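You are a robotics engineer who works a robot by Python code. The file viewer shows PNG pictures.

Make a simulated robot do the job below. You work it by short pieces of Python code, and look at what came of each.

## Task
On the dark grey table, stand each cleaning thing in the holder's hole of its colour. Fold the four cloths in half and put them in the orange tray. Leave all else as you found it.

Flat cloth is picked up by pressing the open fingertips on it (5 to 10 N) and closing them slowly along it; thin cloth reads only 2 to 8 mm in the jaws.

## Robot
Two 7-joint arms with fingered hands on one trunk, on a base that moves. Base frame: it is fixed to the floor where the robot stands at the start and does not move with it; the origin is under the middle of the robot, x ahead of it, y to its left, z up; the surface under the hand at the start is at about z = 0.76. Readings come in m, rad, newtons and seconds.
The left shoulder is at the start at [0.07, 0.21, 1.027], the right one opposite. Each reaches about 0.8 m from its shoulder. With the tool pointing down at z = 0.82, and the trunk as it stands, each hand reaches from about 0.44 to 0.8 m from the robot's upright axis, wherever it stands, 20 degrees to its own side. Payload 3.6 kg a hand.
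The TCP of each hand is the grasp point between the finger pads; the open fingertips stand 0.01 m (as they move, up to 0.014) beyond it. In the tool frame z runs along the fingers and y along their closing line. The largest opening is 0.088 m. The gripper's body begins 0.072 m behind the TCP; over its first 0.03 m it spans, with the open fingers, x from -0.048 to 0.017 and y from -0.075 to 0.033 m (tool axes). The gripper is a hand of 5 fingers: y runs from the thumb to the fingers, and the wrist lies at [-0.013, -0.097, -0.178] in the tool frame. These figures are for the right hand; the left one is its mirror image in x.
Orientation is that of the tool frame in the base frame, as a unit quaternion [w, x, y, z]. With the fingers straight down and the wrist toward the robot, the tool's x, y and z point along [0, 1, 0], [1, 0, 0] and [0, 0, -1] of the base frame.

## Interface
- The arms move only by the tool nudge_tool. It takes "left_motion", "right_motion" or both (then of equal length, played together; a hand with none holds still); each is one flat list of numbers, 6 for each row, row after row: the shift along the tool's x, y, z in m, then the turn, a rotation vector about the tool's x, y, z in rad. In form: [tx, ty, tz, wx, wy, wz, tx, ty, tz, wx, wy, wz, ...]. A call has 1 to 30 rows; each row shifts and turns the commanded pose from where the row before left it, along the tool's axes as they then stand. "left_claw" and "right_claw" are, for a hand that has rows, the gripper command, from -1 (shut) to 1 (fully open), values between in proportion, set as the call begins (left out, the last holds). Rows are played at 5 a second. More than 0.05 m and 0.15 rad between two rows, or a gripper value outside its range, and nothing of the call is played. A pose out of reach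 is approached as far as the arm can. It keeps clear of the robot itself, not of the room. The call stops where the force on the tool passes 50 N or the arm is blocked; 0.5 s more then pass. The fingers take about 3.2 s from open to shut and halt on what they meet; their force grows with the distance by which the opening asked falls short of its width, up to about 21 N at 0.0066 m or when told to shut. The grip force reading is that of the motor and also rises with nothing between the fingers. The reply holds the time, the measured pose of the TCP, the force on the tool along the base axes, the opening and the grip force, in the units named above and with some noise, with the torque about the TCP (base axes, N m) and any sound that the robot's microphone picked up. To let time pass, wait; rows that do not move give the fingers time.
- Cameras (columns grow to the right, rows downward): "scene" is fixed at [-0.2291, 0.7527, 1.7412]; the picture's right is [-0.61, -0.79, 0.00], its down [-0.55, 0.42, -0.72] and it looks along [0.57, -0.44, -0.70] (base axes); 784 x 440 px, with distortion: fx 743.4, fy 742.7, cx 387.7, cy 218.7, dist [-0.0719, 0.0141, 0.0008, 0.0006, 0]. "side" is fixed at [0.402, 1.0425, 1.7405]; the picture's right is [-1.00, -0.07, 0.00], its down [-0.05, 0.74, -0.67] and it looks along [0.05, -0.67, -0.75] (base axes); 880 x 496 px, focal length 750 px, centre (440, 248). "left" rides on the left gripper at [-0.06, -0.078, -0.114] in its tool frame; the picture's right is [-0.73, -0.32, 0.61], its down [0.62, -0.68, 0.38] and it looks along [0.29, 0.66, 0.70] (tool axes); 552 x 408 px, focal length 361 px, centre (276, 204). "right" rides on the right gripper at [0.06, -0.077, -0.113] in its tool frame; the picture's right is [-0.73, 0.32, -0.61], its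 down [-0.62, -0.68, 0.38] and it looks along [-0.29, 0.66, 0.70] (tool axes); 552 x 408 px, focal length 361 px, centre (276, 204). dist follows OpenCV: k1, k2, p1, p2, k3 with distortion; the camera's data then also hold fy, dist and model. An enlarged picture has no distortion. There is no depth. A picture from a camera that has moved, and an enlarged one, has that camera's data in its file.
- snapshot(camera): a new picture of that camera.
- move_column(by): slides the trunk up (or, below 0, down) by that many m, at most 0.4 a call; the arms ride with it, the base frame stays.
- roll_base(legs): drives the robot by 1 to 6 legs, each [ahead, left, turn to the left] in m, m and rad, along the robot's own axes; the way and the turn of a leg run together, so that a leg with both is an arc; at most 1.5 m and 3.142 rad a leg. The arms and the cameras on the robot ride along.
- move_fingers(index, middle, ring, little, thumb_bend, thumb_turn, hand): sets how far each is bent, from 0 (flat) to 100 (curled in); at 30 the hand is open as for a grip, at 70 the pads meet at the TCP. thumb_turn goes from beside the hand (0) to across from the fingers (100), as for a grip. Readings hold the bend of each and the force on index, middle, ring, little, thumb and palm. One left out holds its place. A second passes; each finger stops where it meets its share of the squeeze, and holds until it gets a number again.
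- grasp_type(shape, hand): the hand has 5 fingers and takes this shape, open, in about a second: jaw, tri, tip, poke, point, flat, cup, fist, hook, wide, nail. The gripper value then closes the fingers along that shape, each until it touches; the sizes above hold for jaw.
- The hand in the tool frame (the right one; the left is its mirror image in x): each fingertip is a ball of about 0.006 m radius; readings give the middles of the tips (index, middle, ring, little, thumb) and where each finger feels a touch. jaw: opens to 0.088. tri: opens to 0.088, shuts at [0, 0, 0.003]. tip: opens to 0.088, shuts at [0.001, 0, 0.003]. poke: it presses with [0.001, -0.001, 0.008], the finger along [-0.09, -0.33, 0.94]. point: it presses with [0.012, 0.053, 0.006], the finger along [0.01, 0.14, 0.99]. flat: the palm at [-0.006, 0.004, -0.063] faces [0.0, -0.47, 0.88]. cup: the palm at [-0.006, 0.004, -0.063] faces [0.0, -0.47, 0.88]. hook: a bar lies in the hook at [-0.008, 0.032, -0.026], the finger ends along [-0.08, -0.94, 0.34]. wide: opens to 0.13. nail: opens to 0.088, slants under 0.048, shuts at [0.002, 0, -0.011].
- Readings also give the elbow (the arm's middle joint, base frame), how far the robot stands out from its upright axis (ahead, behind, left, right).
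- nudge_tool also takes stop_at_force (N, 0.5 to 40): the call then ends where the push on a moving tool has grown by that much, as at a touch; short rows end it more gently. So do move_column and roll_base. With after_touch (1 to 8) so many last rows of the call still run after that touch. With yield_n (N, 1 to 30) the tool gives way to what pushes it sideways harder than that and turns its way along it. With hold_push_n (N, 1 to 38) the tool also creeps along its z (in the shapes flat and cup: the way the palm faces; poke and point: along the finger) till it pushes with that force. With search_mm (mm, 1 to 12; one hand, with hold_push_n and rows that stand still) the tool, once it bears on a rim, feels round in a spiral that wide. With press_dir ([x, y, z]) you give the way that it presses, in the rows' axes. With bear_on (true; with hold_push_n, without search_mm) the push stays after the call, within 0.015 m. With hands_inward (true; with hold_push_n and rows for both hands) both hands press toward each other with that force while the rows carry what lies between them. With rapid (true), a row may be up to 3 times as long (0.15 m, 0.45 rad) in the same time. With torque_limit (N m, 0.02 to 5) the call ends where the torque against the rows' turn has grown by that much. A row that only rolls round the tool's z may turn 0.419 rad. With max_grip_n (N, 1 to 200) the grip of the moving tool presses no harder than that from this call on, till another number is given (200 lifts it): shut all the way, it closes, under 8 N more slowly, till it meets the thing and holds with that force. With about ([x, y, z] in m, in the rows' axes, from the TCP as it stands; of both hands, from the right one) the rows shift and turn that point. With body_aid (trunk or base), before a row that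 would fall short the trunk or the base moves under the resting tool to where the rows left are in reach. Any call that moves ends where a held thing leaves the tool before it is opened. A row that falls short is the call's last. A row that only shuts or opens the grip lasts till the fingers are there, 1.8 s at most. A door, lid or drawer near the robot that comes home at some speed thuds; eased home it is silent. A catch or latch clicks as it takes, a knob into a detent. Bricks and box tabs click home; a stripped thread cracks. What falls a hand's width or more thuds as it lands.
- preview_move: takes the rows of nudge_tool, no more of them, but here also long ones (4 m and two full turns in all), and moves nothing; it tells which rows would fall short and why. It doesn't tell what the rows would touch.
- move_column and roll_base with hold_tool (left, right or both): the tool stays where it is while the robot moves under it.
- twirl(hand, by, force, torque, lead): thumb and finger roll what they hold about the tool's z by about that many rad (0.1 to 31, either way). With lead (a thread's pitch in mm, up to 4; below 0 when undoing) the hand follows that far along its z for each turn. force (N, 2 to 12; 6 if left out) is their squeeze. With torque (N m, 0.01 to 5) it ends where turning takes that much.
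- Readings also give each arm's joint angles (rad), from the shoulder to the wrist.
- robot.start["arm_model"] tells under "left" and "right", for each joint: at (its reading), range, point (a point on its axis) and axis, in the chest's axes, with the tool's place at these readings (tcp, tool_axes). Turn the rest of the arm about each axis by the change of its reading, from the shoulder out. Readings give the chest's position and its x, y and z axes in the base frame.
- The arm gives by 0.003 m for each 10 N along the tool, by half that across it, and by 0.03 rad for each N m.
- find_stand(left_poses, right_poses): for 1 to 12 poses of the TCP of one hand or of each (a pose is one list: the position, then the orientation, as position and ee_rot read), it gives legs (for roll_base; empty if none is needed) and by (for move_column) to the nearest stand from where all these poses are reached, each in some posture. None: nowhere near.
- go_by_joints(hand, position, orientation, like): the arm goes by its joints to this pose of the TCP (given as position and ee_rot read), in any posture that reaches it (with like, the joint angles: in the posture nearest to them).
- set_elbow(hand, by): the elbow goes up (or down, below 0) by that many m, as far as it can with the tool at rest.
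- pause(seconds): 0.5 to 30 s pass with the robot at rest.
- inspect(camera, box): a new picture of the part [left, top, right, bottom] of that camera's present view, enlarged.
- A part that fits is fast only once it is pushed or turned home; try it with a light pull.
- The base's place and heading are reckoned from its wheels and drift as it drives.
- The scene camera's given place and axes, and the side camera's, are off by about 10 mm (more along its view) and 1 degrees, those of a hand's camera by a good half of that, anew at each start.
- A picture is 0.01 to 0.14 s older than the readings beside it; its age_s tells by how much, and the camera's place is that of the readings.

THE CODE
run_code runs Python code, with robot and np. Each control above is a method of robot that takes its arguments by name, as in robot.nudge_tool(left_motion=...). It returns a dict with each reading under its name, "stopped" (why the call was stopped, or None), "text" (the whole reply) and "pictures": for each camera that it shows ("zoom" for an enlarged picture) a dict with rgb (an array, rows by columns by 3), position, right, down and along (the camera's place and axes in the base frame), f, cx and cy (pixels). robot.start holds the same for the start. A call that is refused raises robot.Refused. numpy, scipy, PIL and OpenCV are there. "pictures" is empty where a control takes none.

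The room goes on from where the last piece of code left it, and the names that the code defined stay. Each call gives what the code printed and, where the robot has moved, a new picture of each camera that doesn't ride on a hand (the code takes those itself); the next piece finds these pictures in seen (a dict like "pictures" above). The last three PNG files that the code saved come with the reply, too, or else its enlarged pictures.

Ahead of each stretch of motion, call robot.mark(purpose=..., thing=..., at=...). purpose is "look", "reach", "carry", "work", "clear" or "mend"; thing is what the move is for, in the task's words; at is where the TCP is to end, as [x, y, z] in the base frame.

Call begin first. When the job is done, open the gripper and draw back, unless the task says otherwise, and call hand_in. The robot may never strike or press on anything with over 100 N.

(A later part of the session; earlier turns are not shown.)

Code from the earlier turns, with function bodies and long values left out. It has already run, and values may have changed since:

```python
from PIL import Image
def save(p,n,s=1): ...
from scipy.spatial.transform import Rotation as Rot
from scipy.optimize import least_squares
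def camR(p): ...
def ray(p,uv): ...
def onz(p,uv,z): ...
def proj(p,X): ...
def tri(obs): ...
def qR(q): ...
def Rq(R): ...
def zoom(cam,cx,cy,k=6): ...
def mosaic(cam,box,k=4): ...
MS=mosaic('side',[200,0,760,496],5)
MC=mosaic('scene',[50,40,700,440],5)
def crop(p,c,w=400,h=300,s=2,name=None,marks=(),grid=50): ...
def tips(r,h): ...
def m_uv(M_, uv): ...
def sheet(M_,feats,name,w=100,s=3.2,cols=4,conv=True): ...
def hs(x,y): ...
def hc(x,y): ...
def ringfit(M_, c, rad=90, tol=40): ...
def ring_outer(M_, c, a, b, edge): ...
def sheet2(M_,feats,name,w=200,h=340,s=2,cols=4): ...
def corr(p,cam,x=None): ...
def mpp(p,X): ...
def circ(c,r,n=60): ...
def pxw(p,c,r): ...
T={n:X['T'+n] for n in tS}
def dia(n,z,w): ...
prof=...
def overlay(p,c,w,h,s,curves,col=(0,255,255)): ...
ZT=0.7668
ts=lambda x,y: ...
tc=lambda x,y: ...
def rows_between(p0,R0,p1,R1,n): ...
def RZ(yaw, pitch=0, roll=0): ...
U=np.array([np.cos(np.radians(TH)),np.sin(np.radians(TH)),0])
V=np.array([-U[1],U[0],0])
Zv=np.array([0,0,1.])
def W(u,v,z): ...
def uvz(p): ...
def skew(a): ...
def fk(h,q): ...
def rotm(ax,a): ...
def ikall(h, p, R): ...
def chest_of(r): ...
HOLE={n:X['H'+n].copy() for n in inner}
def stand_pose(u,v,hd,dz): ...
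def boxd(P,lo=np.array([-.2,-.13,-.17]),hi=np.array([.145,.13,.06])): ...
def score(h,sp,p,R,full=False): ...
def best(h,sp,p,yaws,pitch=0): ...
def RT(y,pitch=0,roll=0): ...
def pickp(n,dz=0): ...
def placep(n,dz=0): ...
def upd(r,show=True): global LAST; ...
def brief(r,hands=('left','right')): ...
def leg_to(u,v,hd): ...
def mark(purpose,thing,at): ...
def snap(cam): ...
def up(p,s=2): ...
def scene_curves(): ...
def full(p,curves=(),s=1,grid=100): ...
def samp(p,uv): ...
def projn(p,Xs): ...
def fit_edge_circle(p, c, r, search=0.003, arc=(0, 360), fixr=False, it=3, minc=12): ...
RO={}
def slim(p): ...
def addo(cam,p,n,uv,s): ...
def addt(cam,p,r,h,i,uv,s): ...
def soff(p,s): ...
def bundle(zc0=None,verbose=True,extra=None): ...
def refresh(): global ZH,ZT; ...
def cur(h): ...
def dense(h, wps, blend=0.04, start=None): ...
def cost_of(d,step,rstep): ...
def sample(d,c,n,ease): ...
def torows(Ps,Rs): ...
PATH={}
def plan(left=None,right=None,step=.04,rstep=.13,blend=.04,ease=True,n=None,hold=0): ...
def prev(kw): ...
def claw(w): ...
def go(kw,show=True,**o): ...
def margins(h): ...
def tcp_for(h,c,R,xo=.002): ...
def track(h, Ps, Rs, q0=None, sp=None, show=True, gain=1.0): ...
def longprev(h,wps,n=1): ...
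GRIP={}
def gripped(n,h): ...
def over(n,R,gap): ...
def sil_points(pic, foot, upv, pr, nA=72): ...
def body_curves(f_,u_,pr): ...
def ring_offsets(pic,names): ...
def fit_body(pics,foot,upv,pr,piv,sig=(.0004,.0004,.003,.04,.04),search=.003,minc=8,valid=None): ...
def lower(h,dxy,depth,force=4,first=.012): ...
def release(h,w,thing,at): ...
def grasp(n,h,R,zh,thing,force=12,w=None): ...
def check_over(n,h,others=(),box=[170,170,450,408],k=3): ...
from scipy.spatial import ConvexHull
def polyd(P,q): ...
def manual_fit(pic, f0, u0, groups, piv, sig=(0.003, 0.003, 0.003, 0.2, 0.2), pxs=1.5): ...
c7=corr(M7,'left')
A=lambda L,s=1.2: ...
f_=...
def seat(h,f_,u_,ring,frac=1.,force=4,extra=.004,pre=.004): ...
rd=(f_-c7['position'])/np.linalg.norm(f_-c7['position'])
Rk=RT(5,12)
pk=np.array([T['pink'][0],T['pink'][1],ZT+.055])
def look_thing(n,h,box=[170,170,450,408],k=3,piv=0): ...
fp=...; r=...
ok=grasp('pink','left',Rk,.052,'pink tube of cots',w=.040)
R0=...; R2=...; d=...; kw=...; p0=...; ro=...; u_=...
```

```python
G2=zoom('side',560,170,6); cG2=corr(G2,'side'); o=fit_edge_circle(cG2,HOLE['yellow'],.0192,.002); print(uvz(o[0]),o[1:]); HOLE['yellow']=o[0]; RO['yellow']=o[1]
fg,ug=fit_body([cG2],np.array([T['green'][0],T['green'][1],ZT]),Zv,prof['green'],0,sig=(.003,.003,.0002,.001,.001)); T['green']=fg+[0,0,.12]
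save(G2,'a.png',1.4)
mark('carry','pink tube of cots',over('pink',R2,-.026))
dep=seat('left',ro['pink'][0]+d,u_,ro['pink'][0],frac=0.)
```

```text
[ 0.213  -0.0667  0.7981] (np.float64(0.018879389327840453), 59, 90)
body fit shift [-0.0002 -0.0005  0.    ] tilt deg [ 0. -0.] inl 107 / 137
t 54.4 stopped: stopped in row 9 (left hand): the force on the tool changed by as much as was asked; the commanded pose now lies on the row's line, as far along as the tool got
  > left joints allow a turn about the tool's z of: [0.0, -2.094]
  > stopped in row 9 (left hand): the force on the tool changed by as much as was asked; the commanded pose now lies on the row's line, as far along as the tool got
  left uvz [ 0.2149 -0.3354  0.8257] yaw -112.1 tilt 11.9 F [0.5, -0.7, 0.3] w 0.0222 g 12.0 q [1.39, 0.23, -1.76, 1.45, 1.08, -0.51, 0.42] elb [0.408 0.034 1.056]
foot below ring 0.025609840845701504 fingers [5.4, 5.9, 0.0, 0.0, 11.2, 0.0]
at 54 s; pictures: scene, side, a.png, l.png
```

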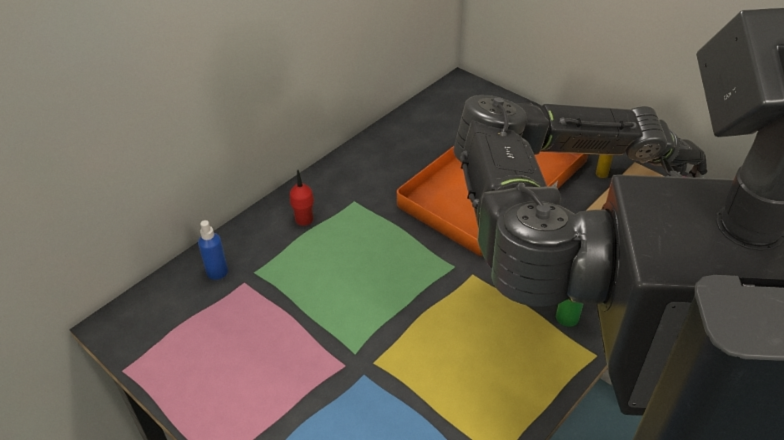

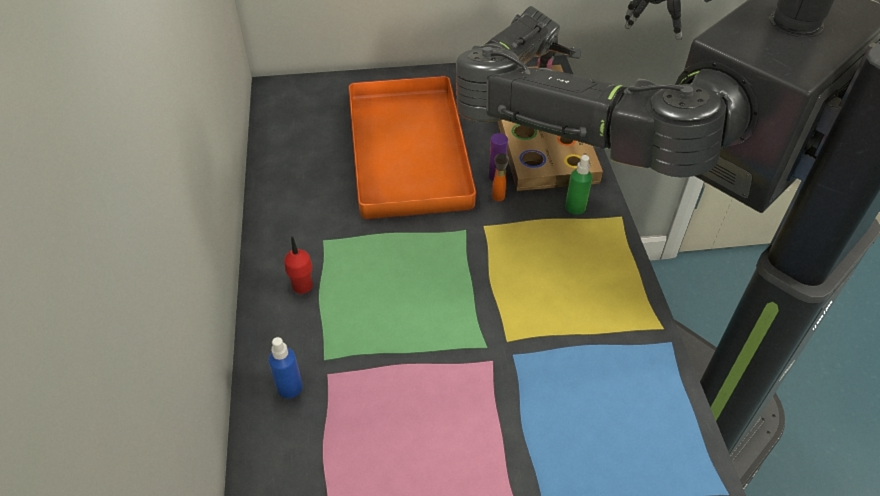

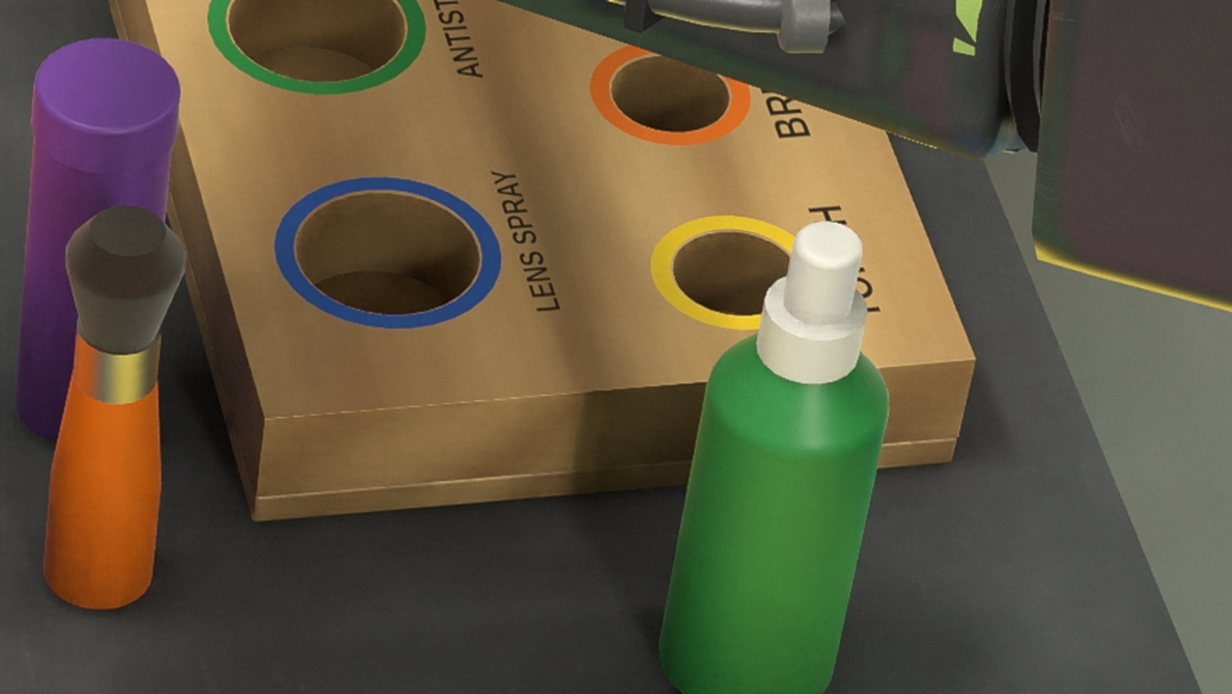

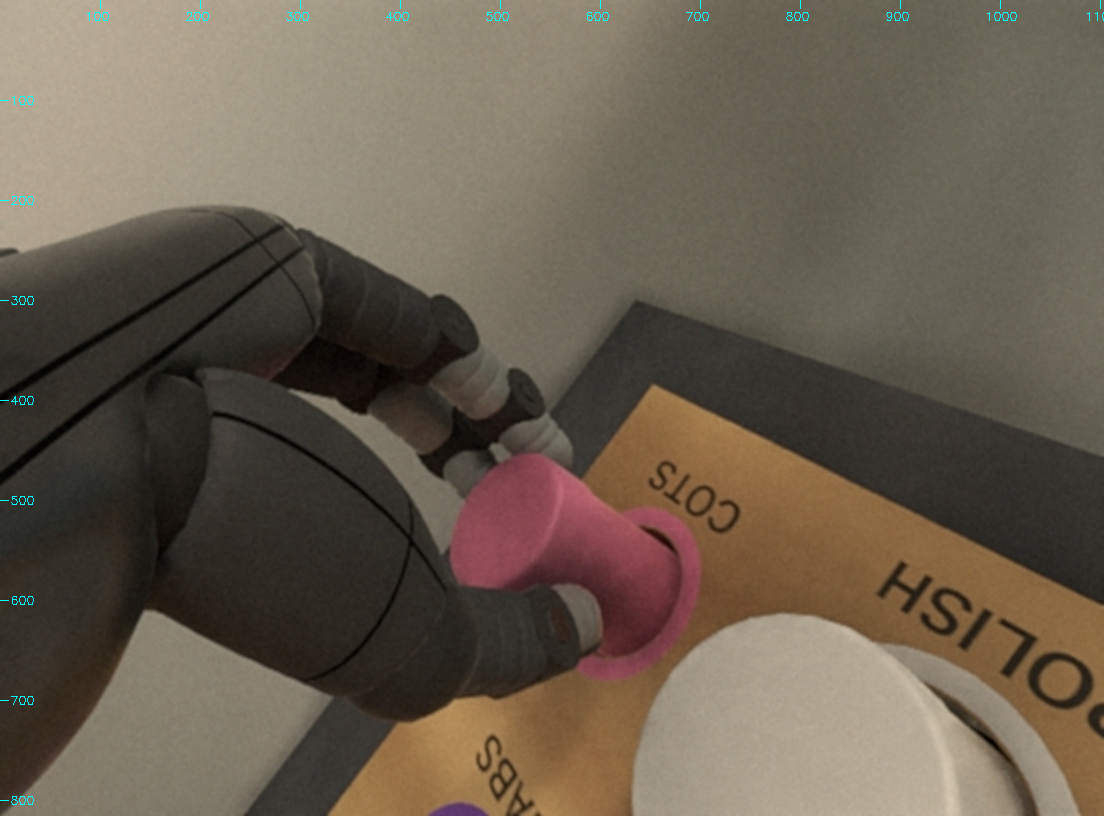

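```python
cS,cC=corr(MS,'side'),corr(MC,'scene')
def front_z(p,n,r_,y):
    zs=np.linspace(0,.125,251); return zs[np.argmin([abs(projn(p,np.array(circ([T[n][0],T[n][1],ZT+z],r_)))[:,1].max()-y) for z in zs])]
print('red',front_z(cS,'red',.0202,1157+372/2),front_z(cS,'red',.0202,1157+470/2),front_z(cC,'red',.0202,621+352/2),front_z(cC,'red',.0202,621+453/2))
print('blue shoulder',front_z(cS,'blue',.0187,1672+355/2),front_z(cC,'blue',.0187,882+316/2),'collar',front_z(cS,'blue',.0105,1672+256/2),front_z(cS,'blue',.0105,1672+205/2))
print('brush',front_z(cS,'orange',.0087,722+(1007-680)/2),front_z(cS,'orange',.0087,722+(948-680)/2),front_z(cS,'orange',.0125,722+(880-680)/2))
print({n:round(T[n][2]-ZT,4) for n in T})
prof['red']=[(0,.0163),(.0005,.0168),(.036,.0168),(.051,.0205),(.074,.0205),(.09,.0075),(.0902,.0047),(.121,.002)]
prof['purple']=[(0,.0146),(.0005,.015),(.081,.015),(.0812,.0157),(.0925,.0157),(.0935,.0149)]
prof['orange']=[(0,.0115),(.0005,.012),(.03,.0125),(.06,.0087),(.074,.0087),(.093,.0125),(.1,.0075)]
prof['yellow']=[(0,.012),(.0005,.0125),(.072,.0125),(.074,.0145),(.096,.0145),(.097,.0135)]
rows=[]
for p in (cS,cC):
    rows.append(np.hstack([overlay(p,proj(p,[T[n][0],T[n][1],(T[n][2]+ZT)/2]),170,340,2,body_curves(np.array([T[n][0],T[n][1],ZT]),Zv,prof[n][1:])) for n in('red','purple','orange','yellow')]))
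Image.fromarray(np.vstack(rows)).save('ov.png')
```

```text
red 0.07 0.0455 0.07050000000000001 0.0455
blue shoulder 0.078 0.0815 collar 0.0905 0.10350000000000001
brush 0.059000000000000004 0.073 0.093
{'blue': np.float64(0.12), 'red': np.float64(0.121), 'pink': np.float64(0.0634), 'white': np.float64(0.0534), 'black': np.float64(0.0552), 'purple': np.float64(0.0935), 'orange': np.float64(0.0999), 'green': np.float64(0.12), 'yellow': np.float64(0.0969)}
at 54 s; pictures: ov.png
```

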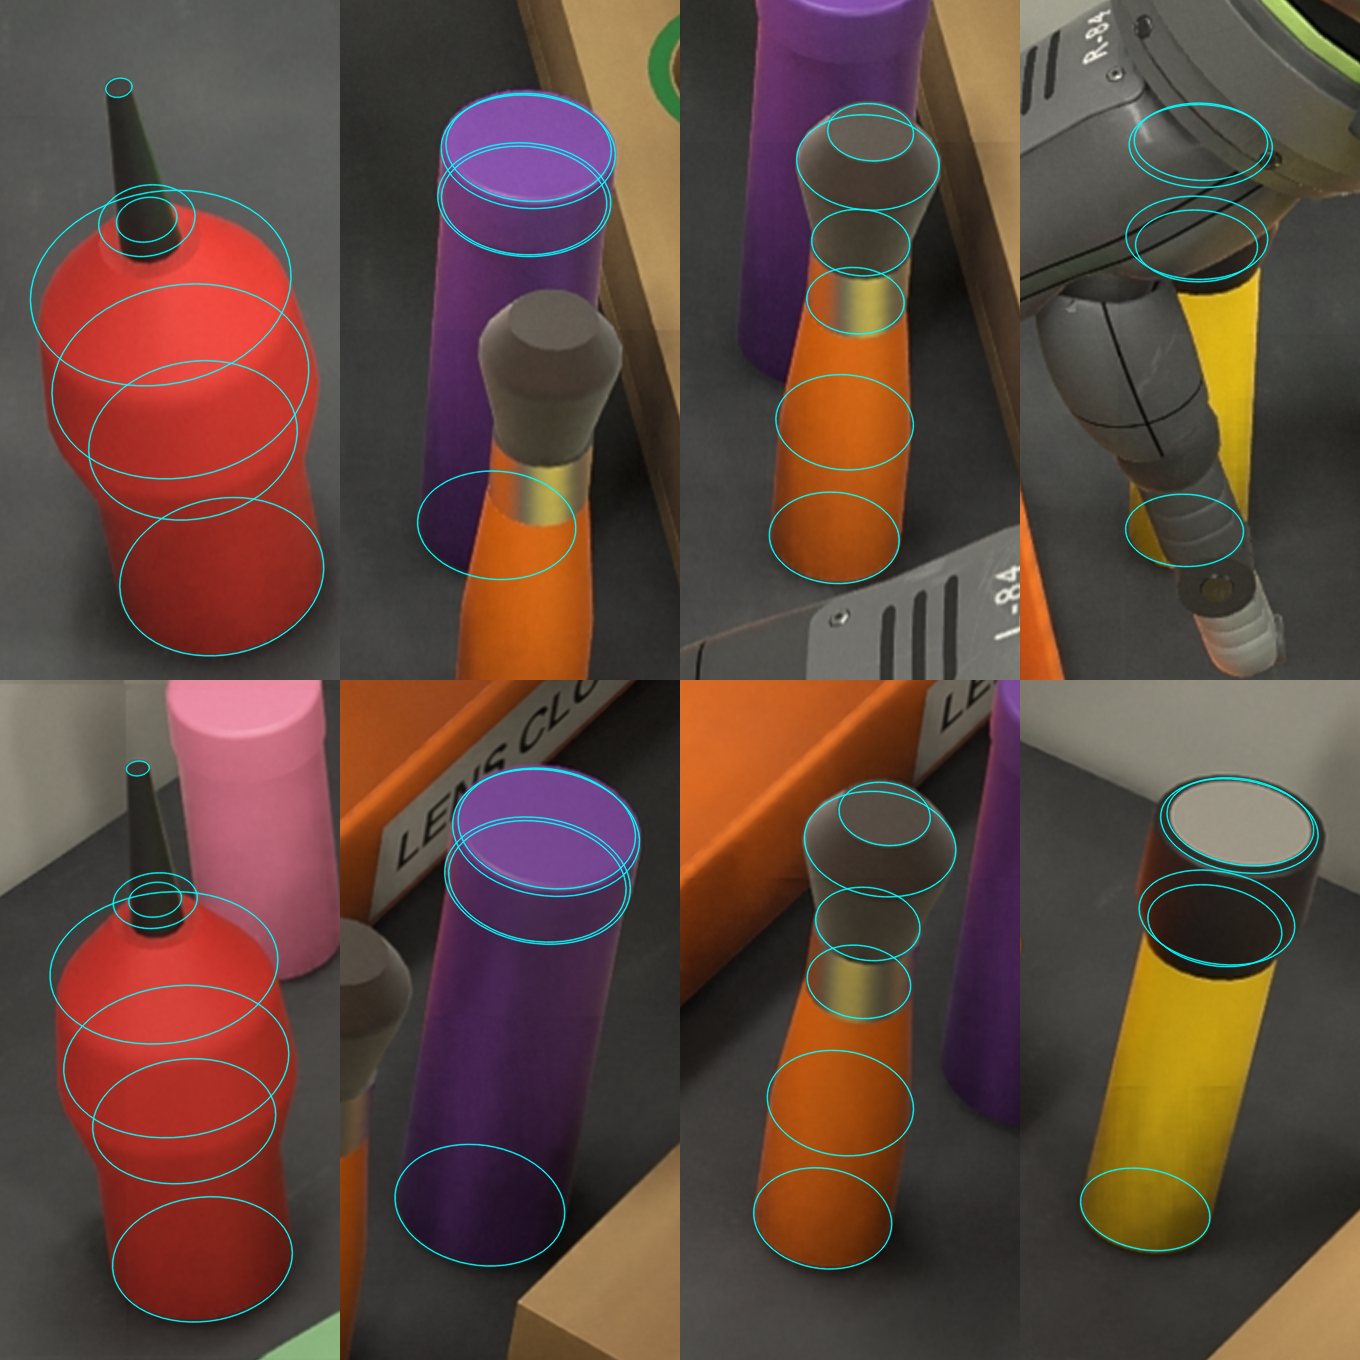

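```python
prof['red']=[(0,.016),(.0005,.0166),(.034,.0168),(.046,.0213),(.07,.0204),(.086,.0075),(.0862,.0047),(.121,.002)]
prof['purple']=[(0,.0142),(.0005,.0147),(.081,.0147),(.0812,.0157),(.0925,.0157),(.0935,.0149)]
prof['orange']=[(0,.0113),(.0005,.0118),(.032,.012),(.059,.0088),(.073,.0088),(.093,.0125),(.1,.0075)]
prof['yellow']=[(0,.0118),(.0005,.0123),(.069,.0123),(.077,.0152),(.096,.0152),(.097,.014)]
prof['blue']=[(0,.018),(.0005,.0187),(.08,.0187),(.0905,.0105),(.1035,.0105),(.1037,.007),(.119,.007),(.12,.006)]; prof['green']=prof['blue']
p0,R0=cur('left')
r=release('left',.042,'pink tube of cots',p0+[0,0,.09]); print(r['left_width'])
Rk=RT(-45); pk=np.array([T['red'][0],T['red'][1],ZT+.062])
mark('reach','red puffer',pk)
go(plan(left=[(p0+[0,0,.03],R0)],step=.03),show=False) if False else None
kw=plan(left=[(p0+[0,0,.10],R0),(W(.42,-.16,.94),None),(pk+[0,0,.125],Rk),(pk+[0,0,.035],Rk)],blend=.05); track('left',*PATH['left'])
if prev(kw):
    rows=kw['left_motion']
    r=go(kw,left_claw=claw(.048)); fp=look_thing('red','left',box=[130,140,450,408]); save(zoom('side',300,245,5),'a.png')
```

```text
0.0421
left q [ 1.03  1.58 -1.28  1.48  1.58 -0.68  0.03] err 0.0000 margin 0.47 elbow min [0.41 0.04 1.04] max [0.5  0.42 1.12]
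preview 23 rows: ['every row is in reach']
t 62.0 stopped: None
  > left joints allow a turn about the tool's z of: [1.047, -1.745]
  left uvz [0.722  0.1506 0.8618] yaw -45.2 tilt 0.0 F [0.8, -0.1, 0.4] w 0.0472 g 0.0 q [1.43, 1.59, -1.67, 1.5, 1.56, -0.68, 0.04] elb [0.447 0.415 1.11 ]
body fit shift [-0.0004  0.0006 -0.    ] tilt deg [ 0. -0.] inl 102 / 120
at 62 s; pictures: scene, side, l.png, a.png
```

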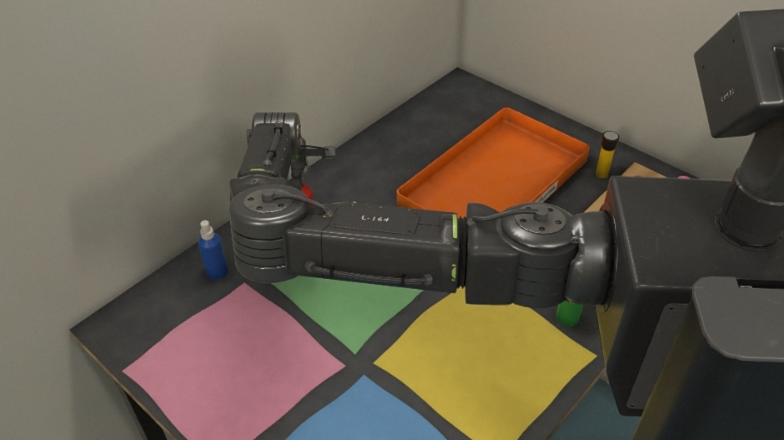

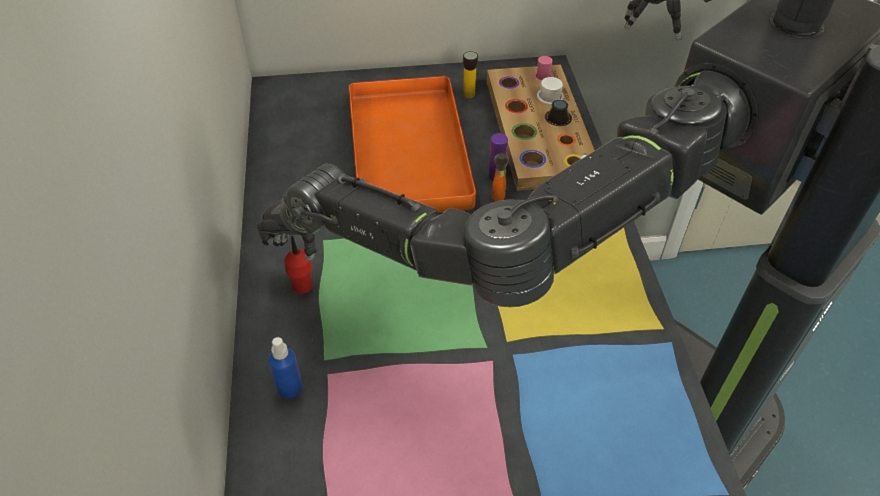

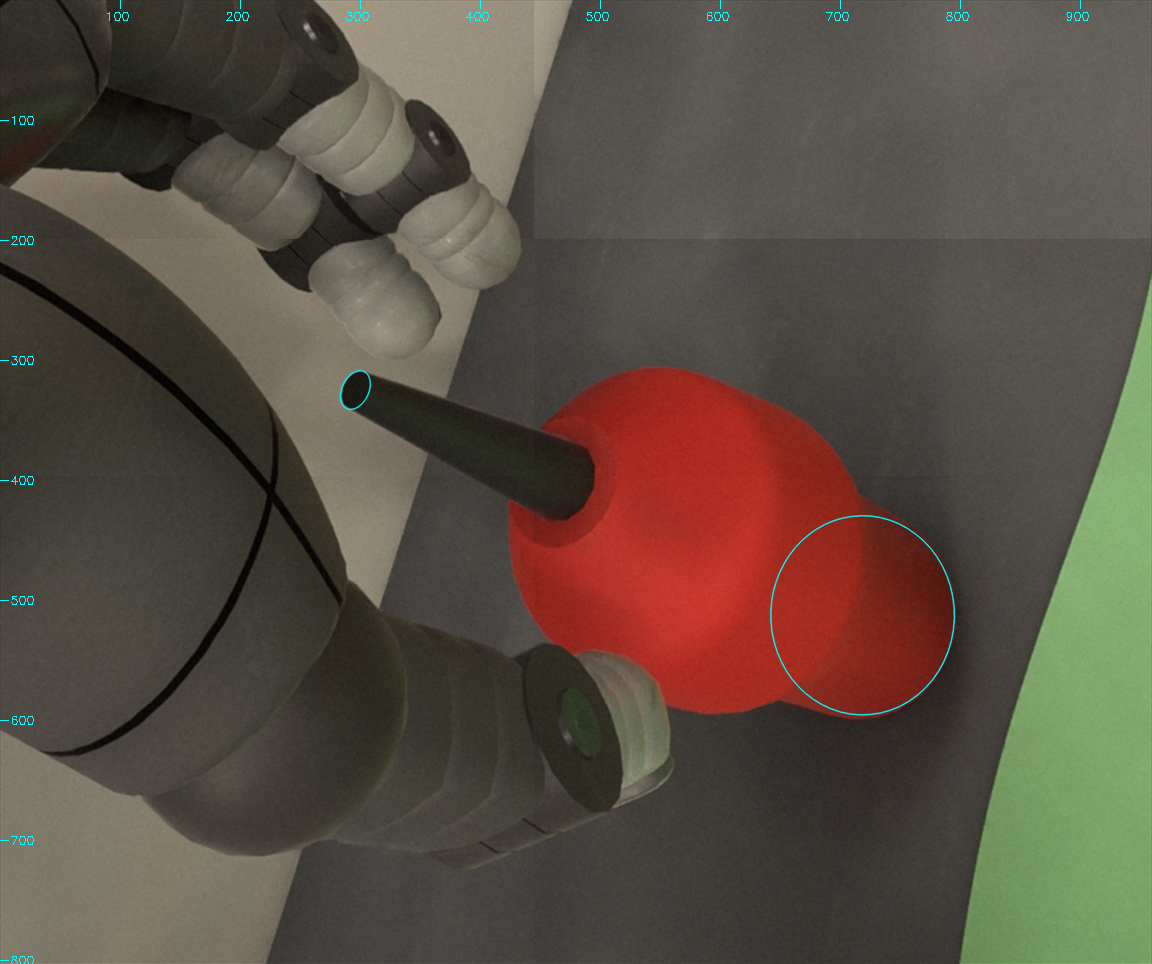

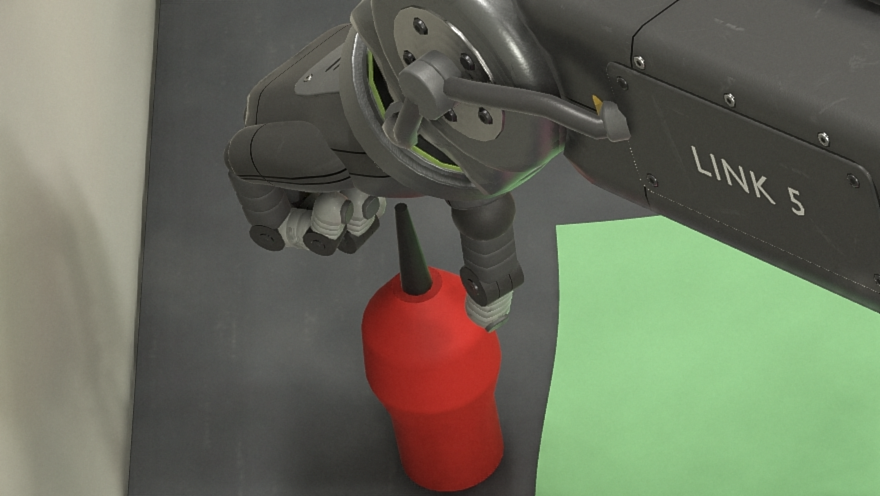

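```python
T['red'][:2]=fp[:2]
ok=grasp('red','left',Rk,.062,'red puffer',w=.056)
print(ok)
if ok:
    R2=RT(-100); p2=over('red',R2,.012); p0,R0=cur('left'); mark('carry','red puffer',over('red',R2,-.026))
    kw=plan(left=[(p0+[0,0,.10],R0),(W(.43,-.19,.93),None),(p2+[0,0,.05],R2),(p2,R2)],blend=.06); track('left',*PATH['left'])
    if prev(kw): go(kw); d,u_,M7,ro=check_over('red','left',['purple','green'],box=[150,160,450,408])
```

```text
t 64.7 stopped: None
  > left joints allow a turn about the tool's z of: [0.0, -1.396]
  left uvz [0.7223 0.1501 0.8284] yaw -44.6 tilt 0.1 F [0.3, -0.2, 0.4] w 0.0291 g 12.1 q [1.37, 1.55, -1.71, 1.47, 1.57, -0.58, 0.06] elb [0.451 0.407 1.105]
[[-0.0067, 0.0188, 0.0032], [0.0076, 0.0189, 0.0024], [0.0213, -0.0067, -0.0506], [0.0296, -0.006, -0.0561], [-0.0005, -0.0223, 0.0027]] [4.4, 4.5, 0.1, 0.1, 9.3, 0.0]
foot in tool [0.0001 0.0002 0.0619]
True
left q [ 1.42  0.52 -1.59  1.8   1.1  -0.93  0.56] err 0.0000 margin 0.37 elbow min [0.44 0.11 1.07] max [0.5  0.42 1.12]
preview 20 rows: ['every row is in reach']
t 70.0 stopped: None
  > left joints allow a turn about the tool's z of: [1.571, -2.269]
  left uvz [ 0.2891 -0.2409  0.8723] yaw -100.1 tilt 0.4 F [0.5, -0.1, 0.6] w 0.0241 g 11.6 q [1.44, 0.53, -1.62, 1.82, 1.09, -0.92, 0.58] elb [0.464 0.107 1.079]
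red [-0.0005 -0.0005  0.    ] (63, 90)
purple [-0.0004 -0.0003  0.    ] (44, 90)
green [-0.0005 -0.0007  0.    ] (12, 90)
tips [[-0.0074, 0.0177, 0.003], [0.007, 0.018, 0.0037], [0.001, -0.0191, 0.0015]]
body fit shift [-0.     -0.     -0.0007] tilt deg [-0.6  1.2] inl 50 / 88
foot - ring [-0.001   0.0004  0.0117] lean [0.9 0.7]
at 70 s; pictures: scene, side, l.png
```

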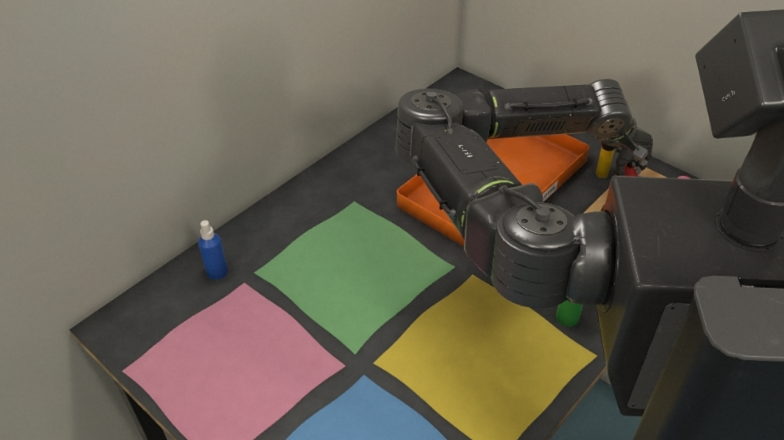

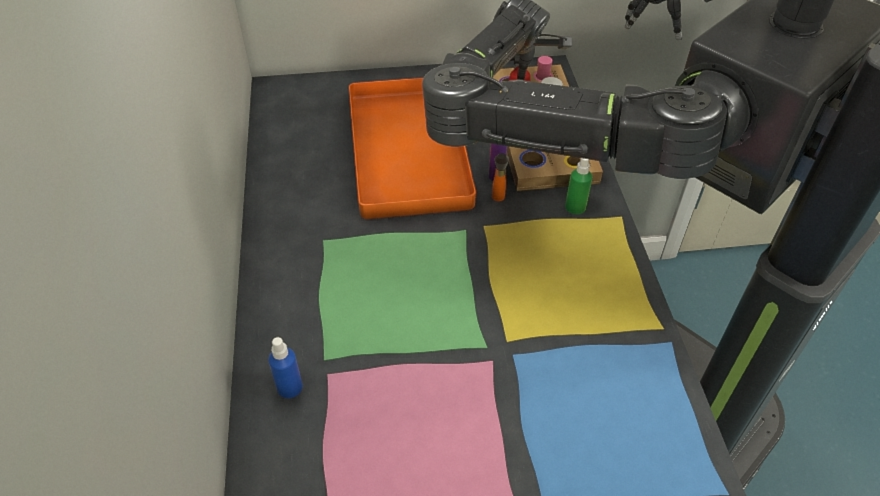

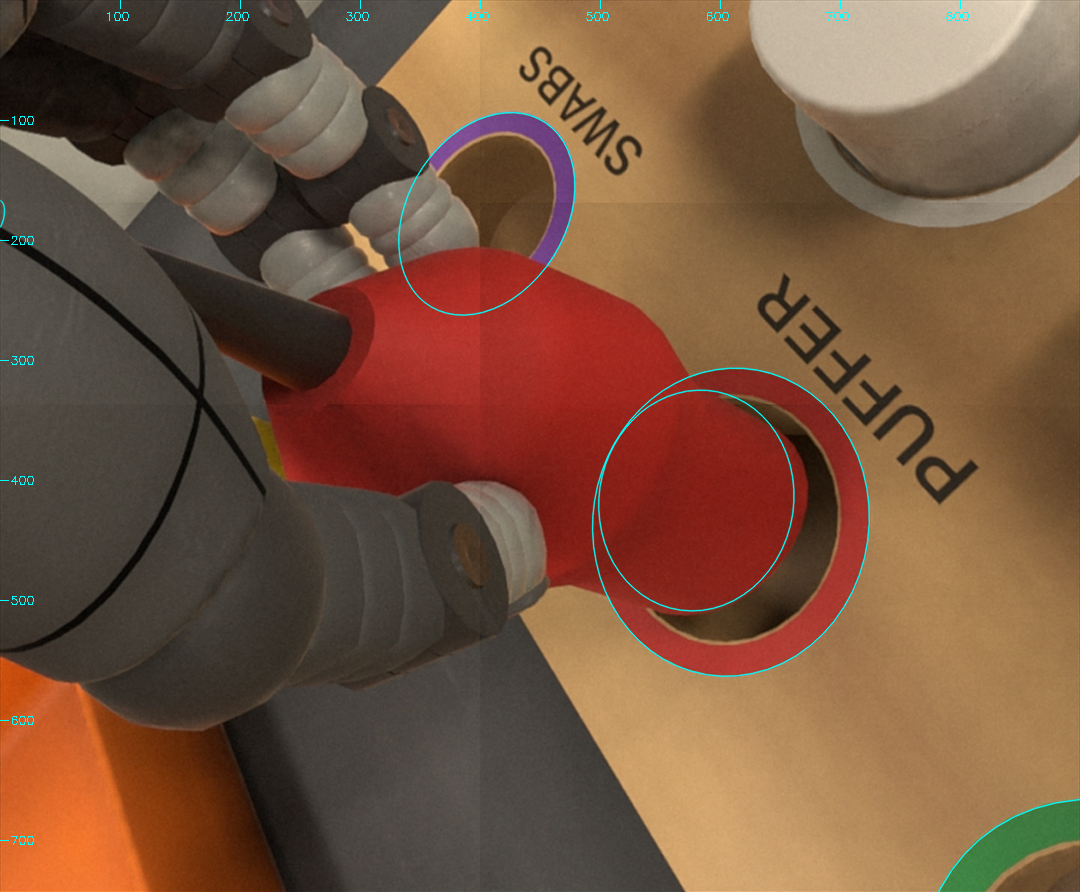

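```python
c7=corr(M7,'left'); p,R=cur('left')
f_,u_=manual_fit(c7,p+R@GRIP['red']['foot'],R@GRIP['red']['up'],[([(.086,.0075)],A([(352,290),(374,320),(360,365),(300,402),(263,385)])),([(.046,.0213),(.07,.0204)],A([(480,248),(545,265),(635,305),(665,340),(570,586)])),([(0,.0164),(.034,.0168)],A([(790,440),(807,495),(795,550),(750,597),(690,615)]))],.06,sig=(.001,.001,.006,.2,.2))
print(uvz(f_-ro['red'][0]),np.degrees(uvz(u_)[:2]), 'in tool',R.T@(f_+.06*u_-p))
Image.fromarray(full(c7,body_curves(f_,u_,prof['red'][1:-1]),1.2)).save('l.png'); Z8=corr(zoom('scene',630,150,6),'scene'); Image.fromarray(overlay(Z8,(392,220),400,400,2,body_curves(f_,u_,prof['red'][1:]))).save('a.png')
```

```text
manual fit [ 0.0024 -0.0054 -0.0117] [1.6 2.5] res [ -0.6   4.1   0.5  -6.1   4.7 -10.4  -3.    2.2   4.7  -2.1   0.9   0.9  -0.1  -2.4   1.4]
[ 0.0005 -0.0025  0.0008] [ 1.8006 -1.6787] in tool [0.0033 0.005  0.0136]
at 70 s; pictures: l.png, a.png
```

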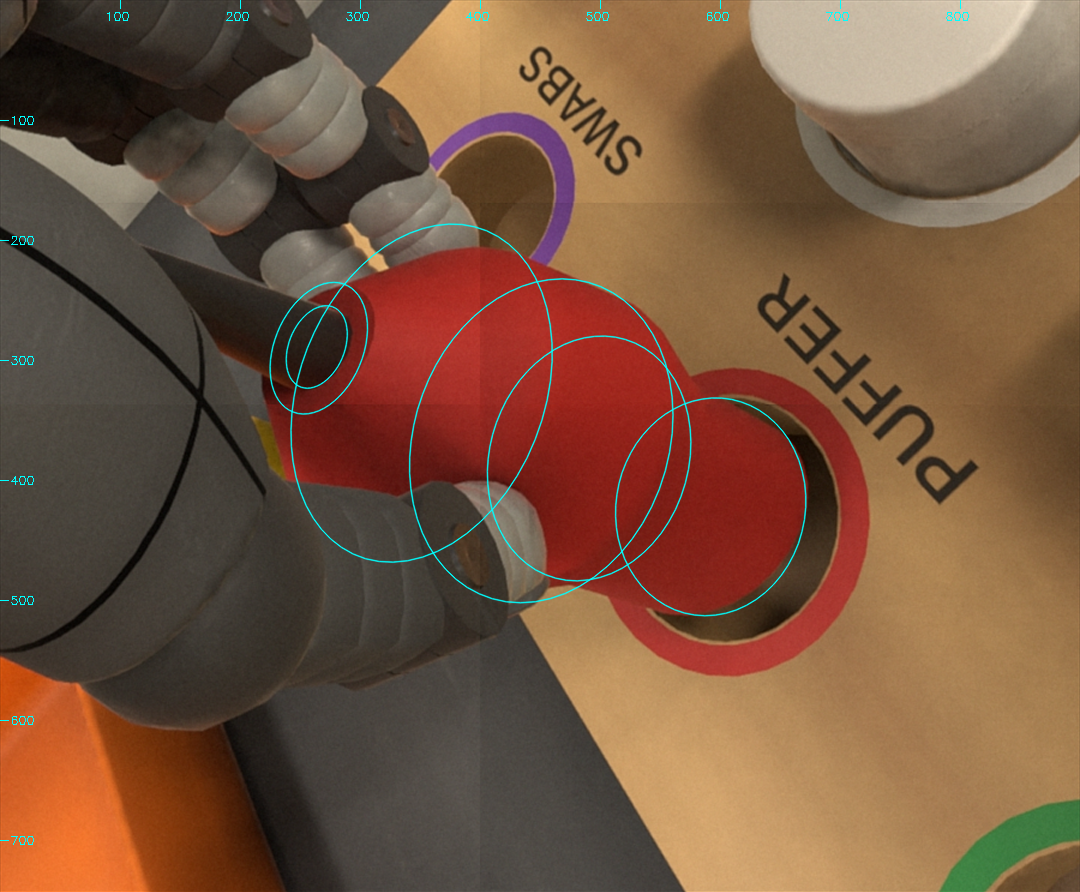

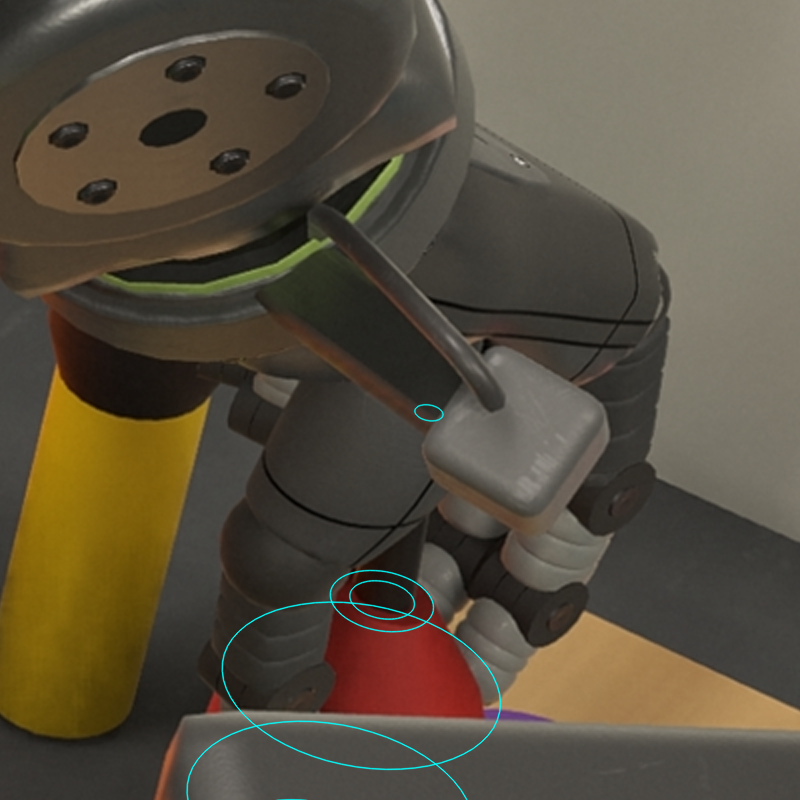

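```python
crop(Z8,(385,315),100,80,8,'a.png',grid=10); crop(c7,(265,280),160,140,6,'b.png',grid=10); crop(c7,(590,420),260,260,3.5,'c.png',grid=20)
```

```text
at 70 s; pictures: a.png, b.png, c.png
```

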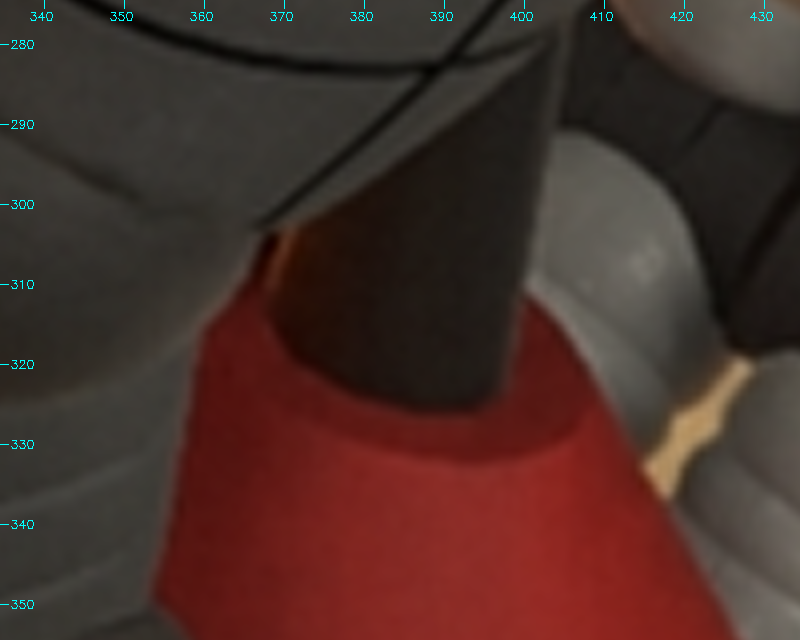

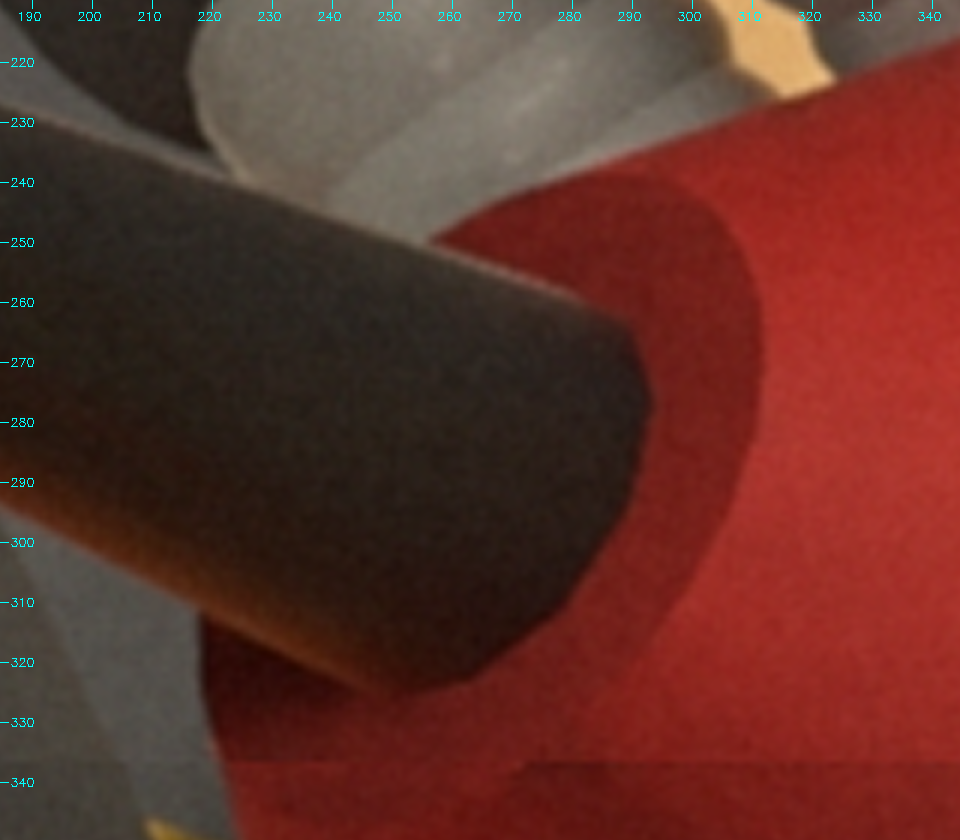

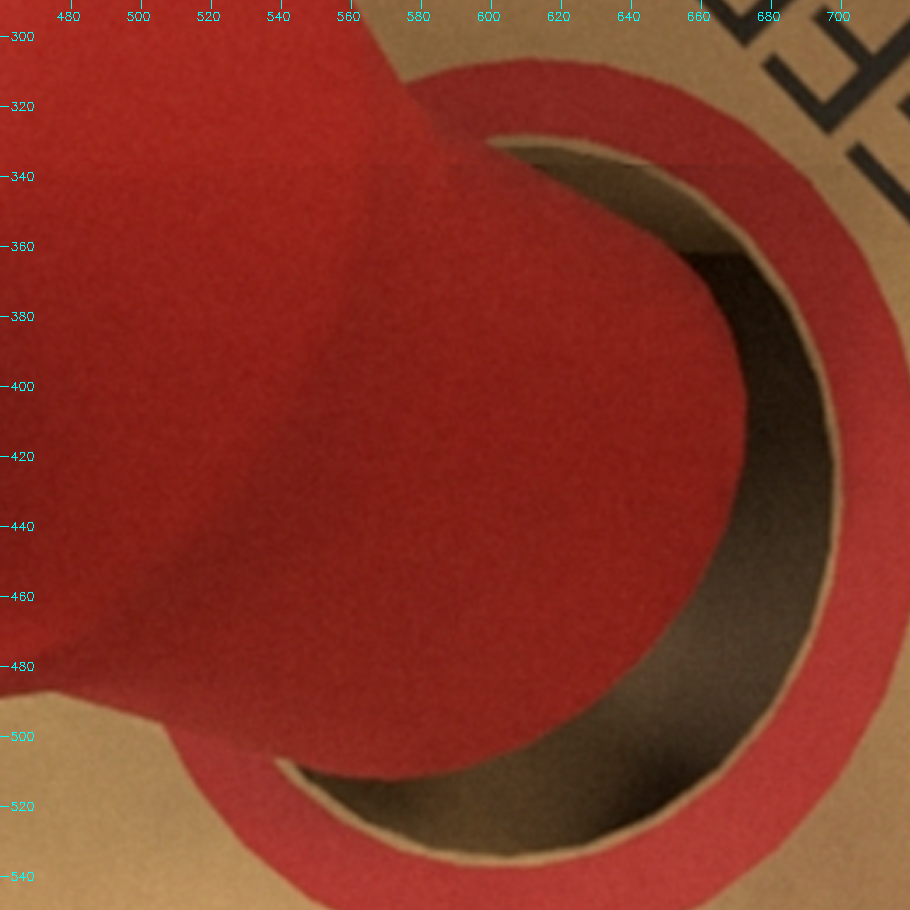

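```python
print('neck',tri([(c7,(265,291)),(Z8,(385.5,319))]))
fp_=np.array([(603,333),(625,343),(650,357),(663,374),(673,405),(668,438),(655,465),(635,486),(605,505),(575,512),(548,508),(510,497)],float)
p,R=cur('left'); f0=p+R@GRIP['red']['foot']
def pose(v):
    u=Rot.from_rotvec([v[3],v[4],0]).apply(R@GRIP['red']['up']); return f0+.062*(R@GRIP['red']['up'])+v[:3]-.062*u,u
def res(v):
    f_,u_=pose(v); a=np.linspace(0,2*np.pi,90); ring=np.cos(a)[:,None]*R[:,0]*.0166*(1+v[5])+np.sin(a)[:,None]*R[:,1]*.0166*(1-v[6]); ring-=np.outer(ring@u_,u_)
    uv=projn(c7,np.r_[f_+ring,f_+ring+.03*u_]); n_=f_+.086*u_
    return np.r_[polyd(uv[ConvexHull(uv).vertices],fp_)/1.5,(proj(c7,n_)-(265,291))/3,(proj(Z8,n_)-(385.5,319))/3.5,v/[.001,.001,.005,.1,.1,.15,.25]]
s=least_squares(res,np.zeros(7),x_scale=.01); f_,u_=pose(s.x); print(s.x,s.fun.round(1)); print('foot-ring',uvz(f_-ro['red'][0]),'lean',np.degrees(uvz(u_)[:2]))
```

```text
neck (array([ 0.3308, -0.18  ,  0.8908]), [array([ 0.5, -0.1]), array([-0.1, -0.2])])
[ 0.0001  0.0003 -0.0053  0.0043  0.0092  0.0251  0.1776] [-1.   0.4  0.8 -0.3  0.1 -0.1  0.3 -0.3 -0.1  0.1  0.   0.1 -0.1  0.1 -0.  -0.2  0.1  0.3 -1.1  0.   0.1  0.2  0.7]
foot-ring [0.     0.0014 0.0071] lean [0.0812 0.0158]
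at 70 s; pictures: none, as the robot has not moved
```

```python
mark('carry','red puffer',over('red',R2,-.021))
dep=seat('left',f_,u_,ro['red'][0],frac=0.,extra=.006)
```

```text
t 72.8 stopped: stopped in row 10 (left hand): the force on the tool changed by as much as was asked; the commanded pose now lies on the row's line, as far along as the tool got
  > left joints allow a turn about the tool's z of: [1.571, -2.269]
  > stopped in row 10 (left hand): the force on the tool changed by as much as was asked; the commanded pose now lies on the row's line, as far along as the tool got
  left uvz [ 0.2889 -0.2417  0.8386] yaw -100.1 tilt 0.4 F [0.6, -0.2, 1.2] w 0.0239 g 12.5 q [1.38, 0.52, -1.64, 1.78, 1.02, -0.87, 0.59] elb [0.461 0.106 1.059]
foot below ring 0.026584953660571342 fingers [4.7, 5.5, 0.0, 0.0, 10.7, 0.1]
at 73 s; pictures: scene, side, l.png
```

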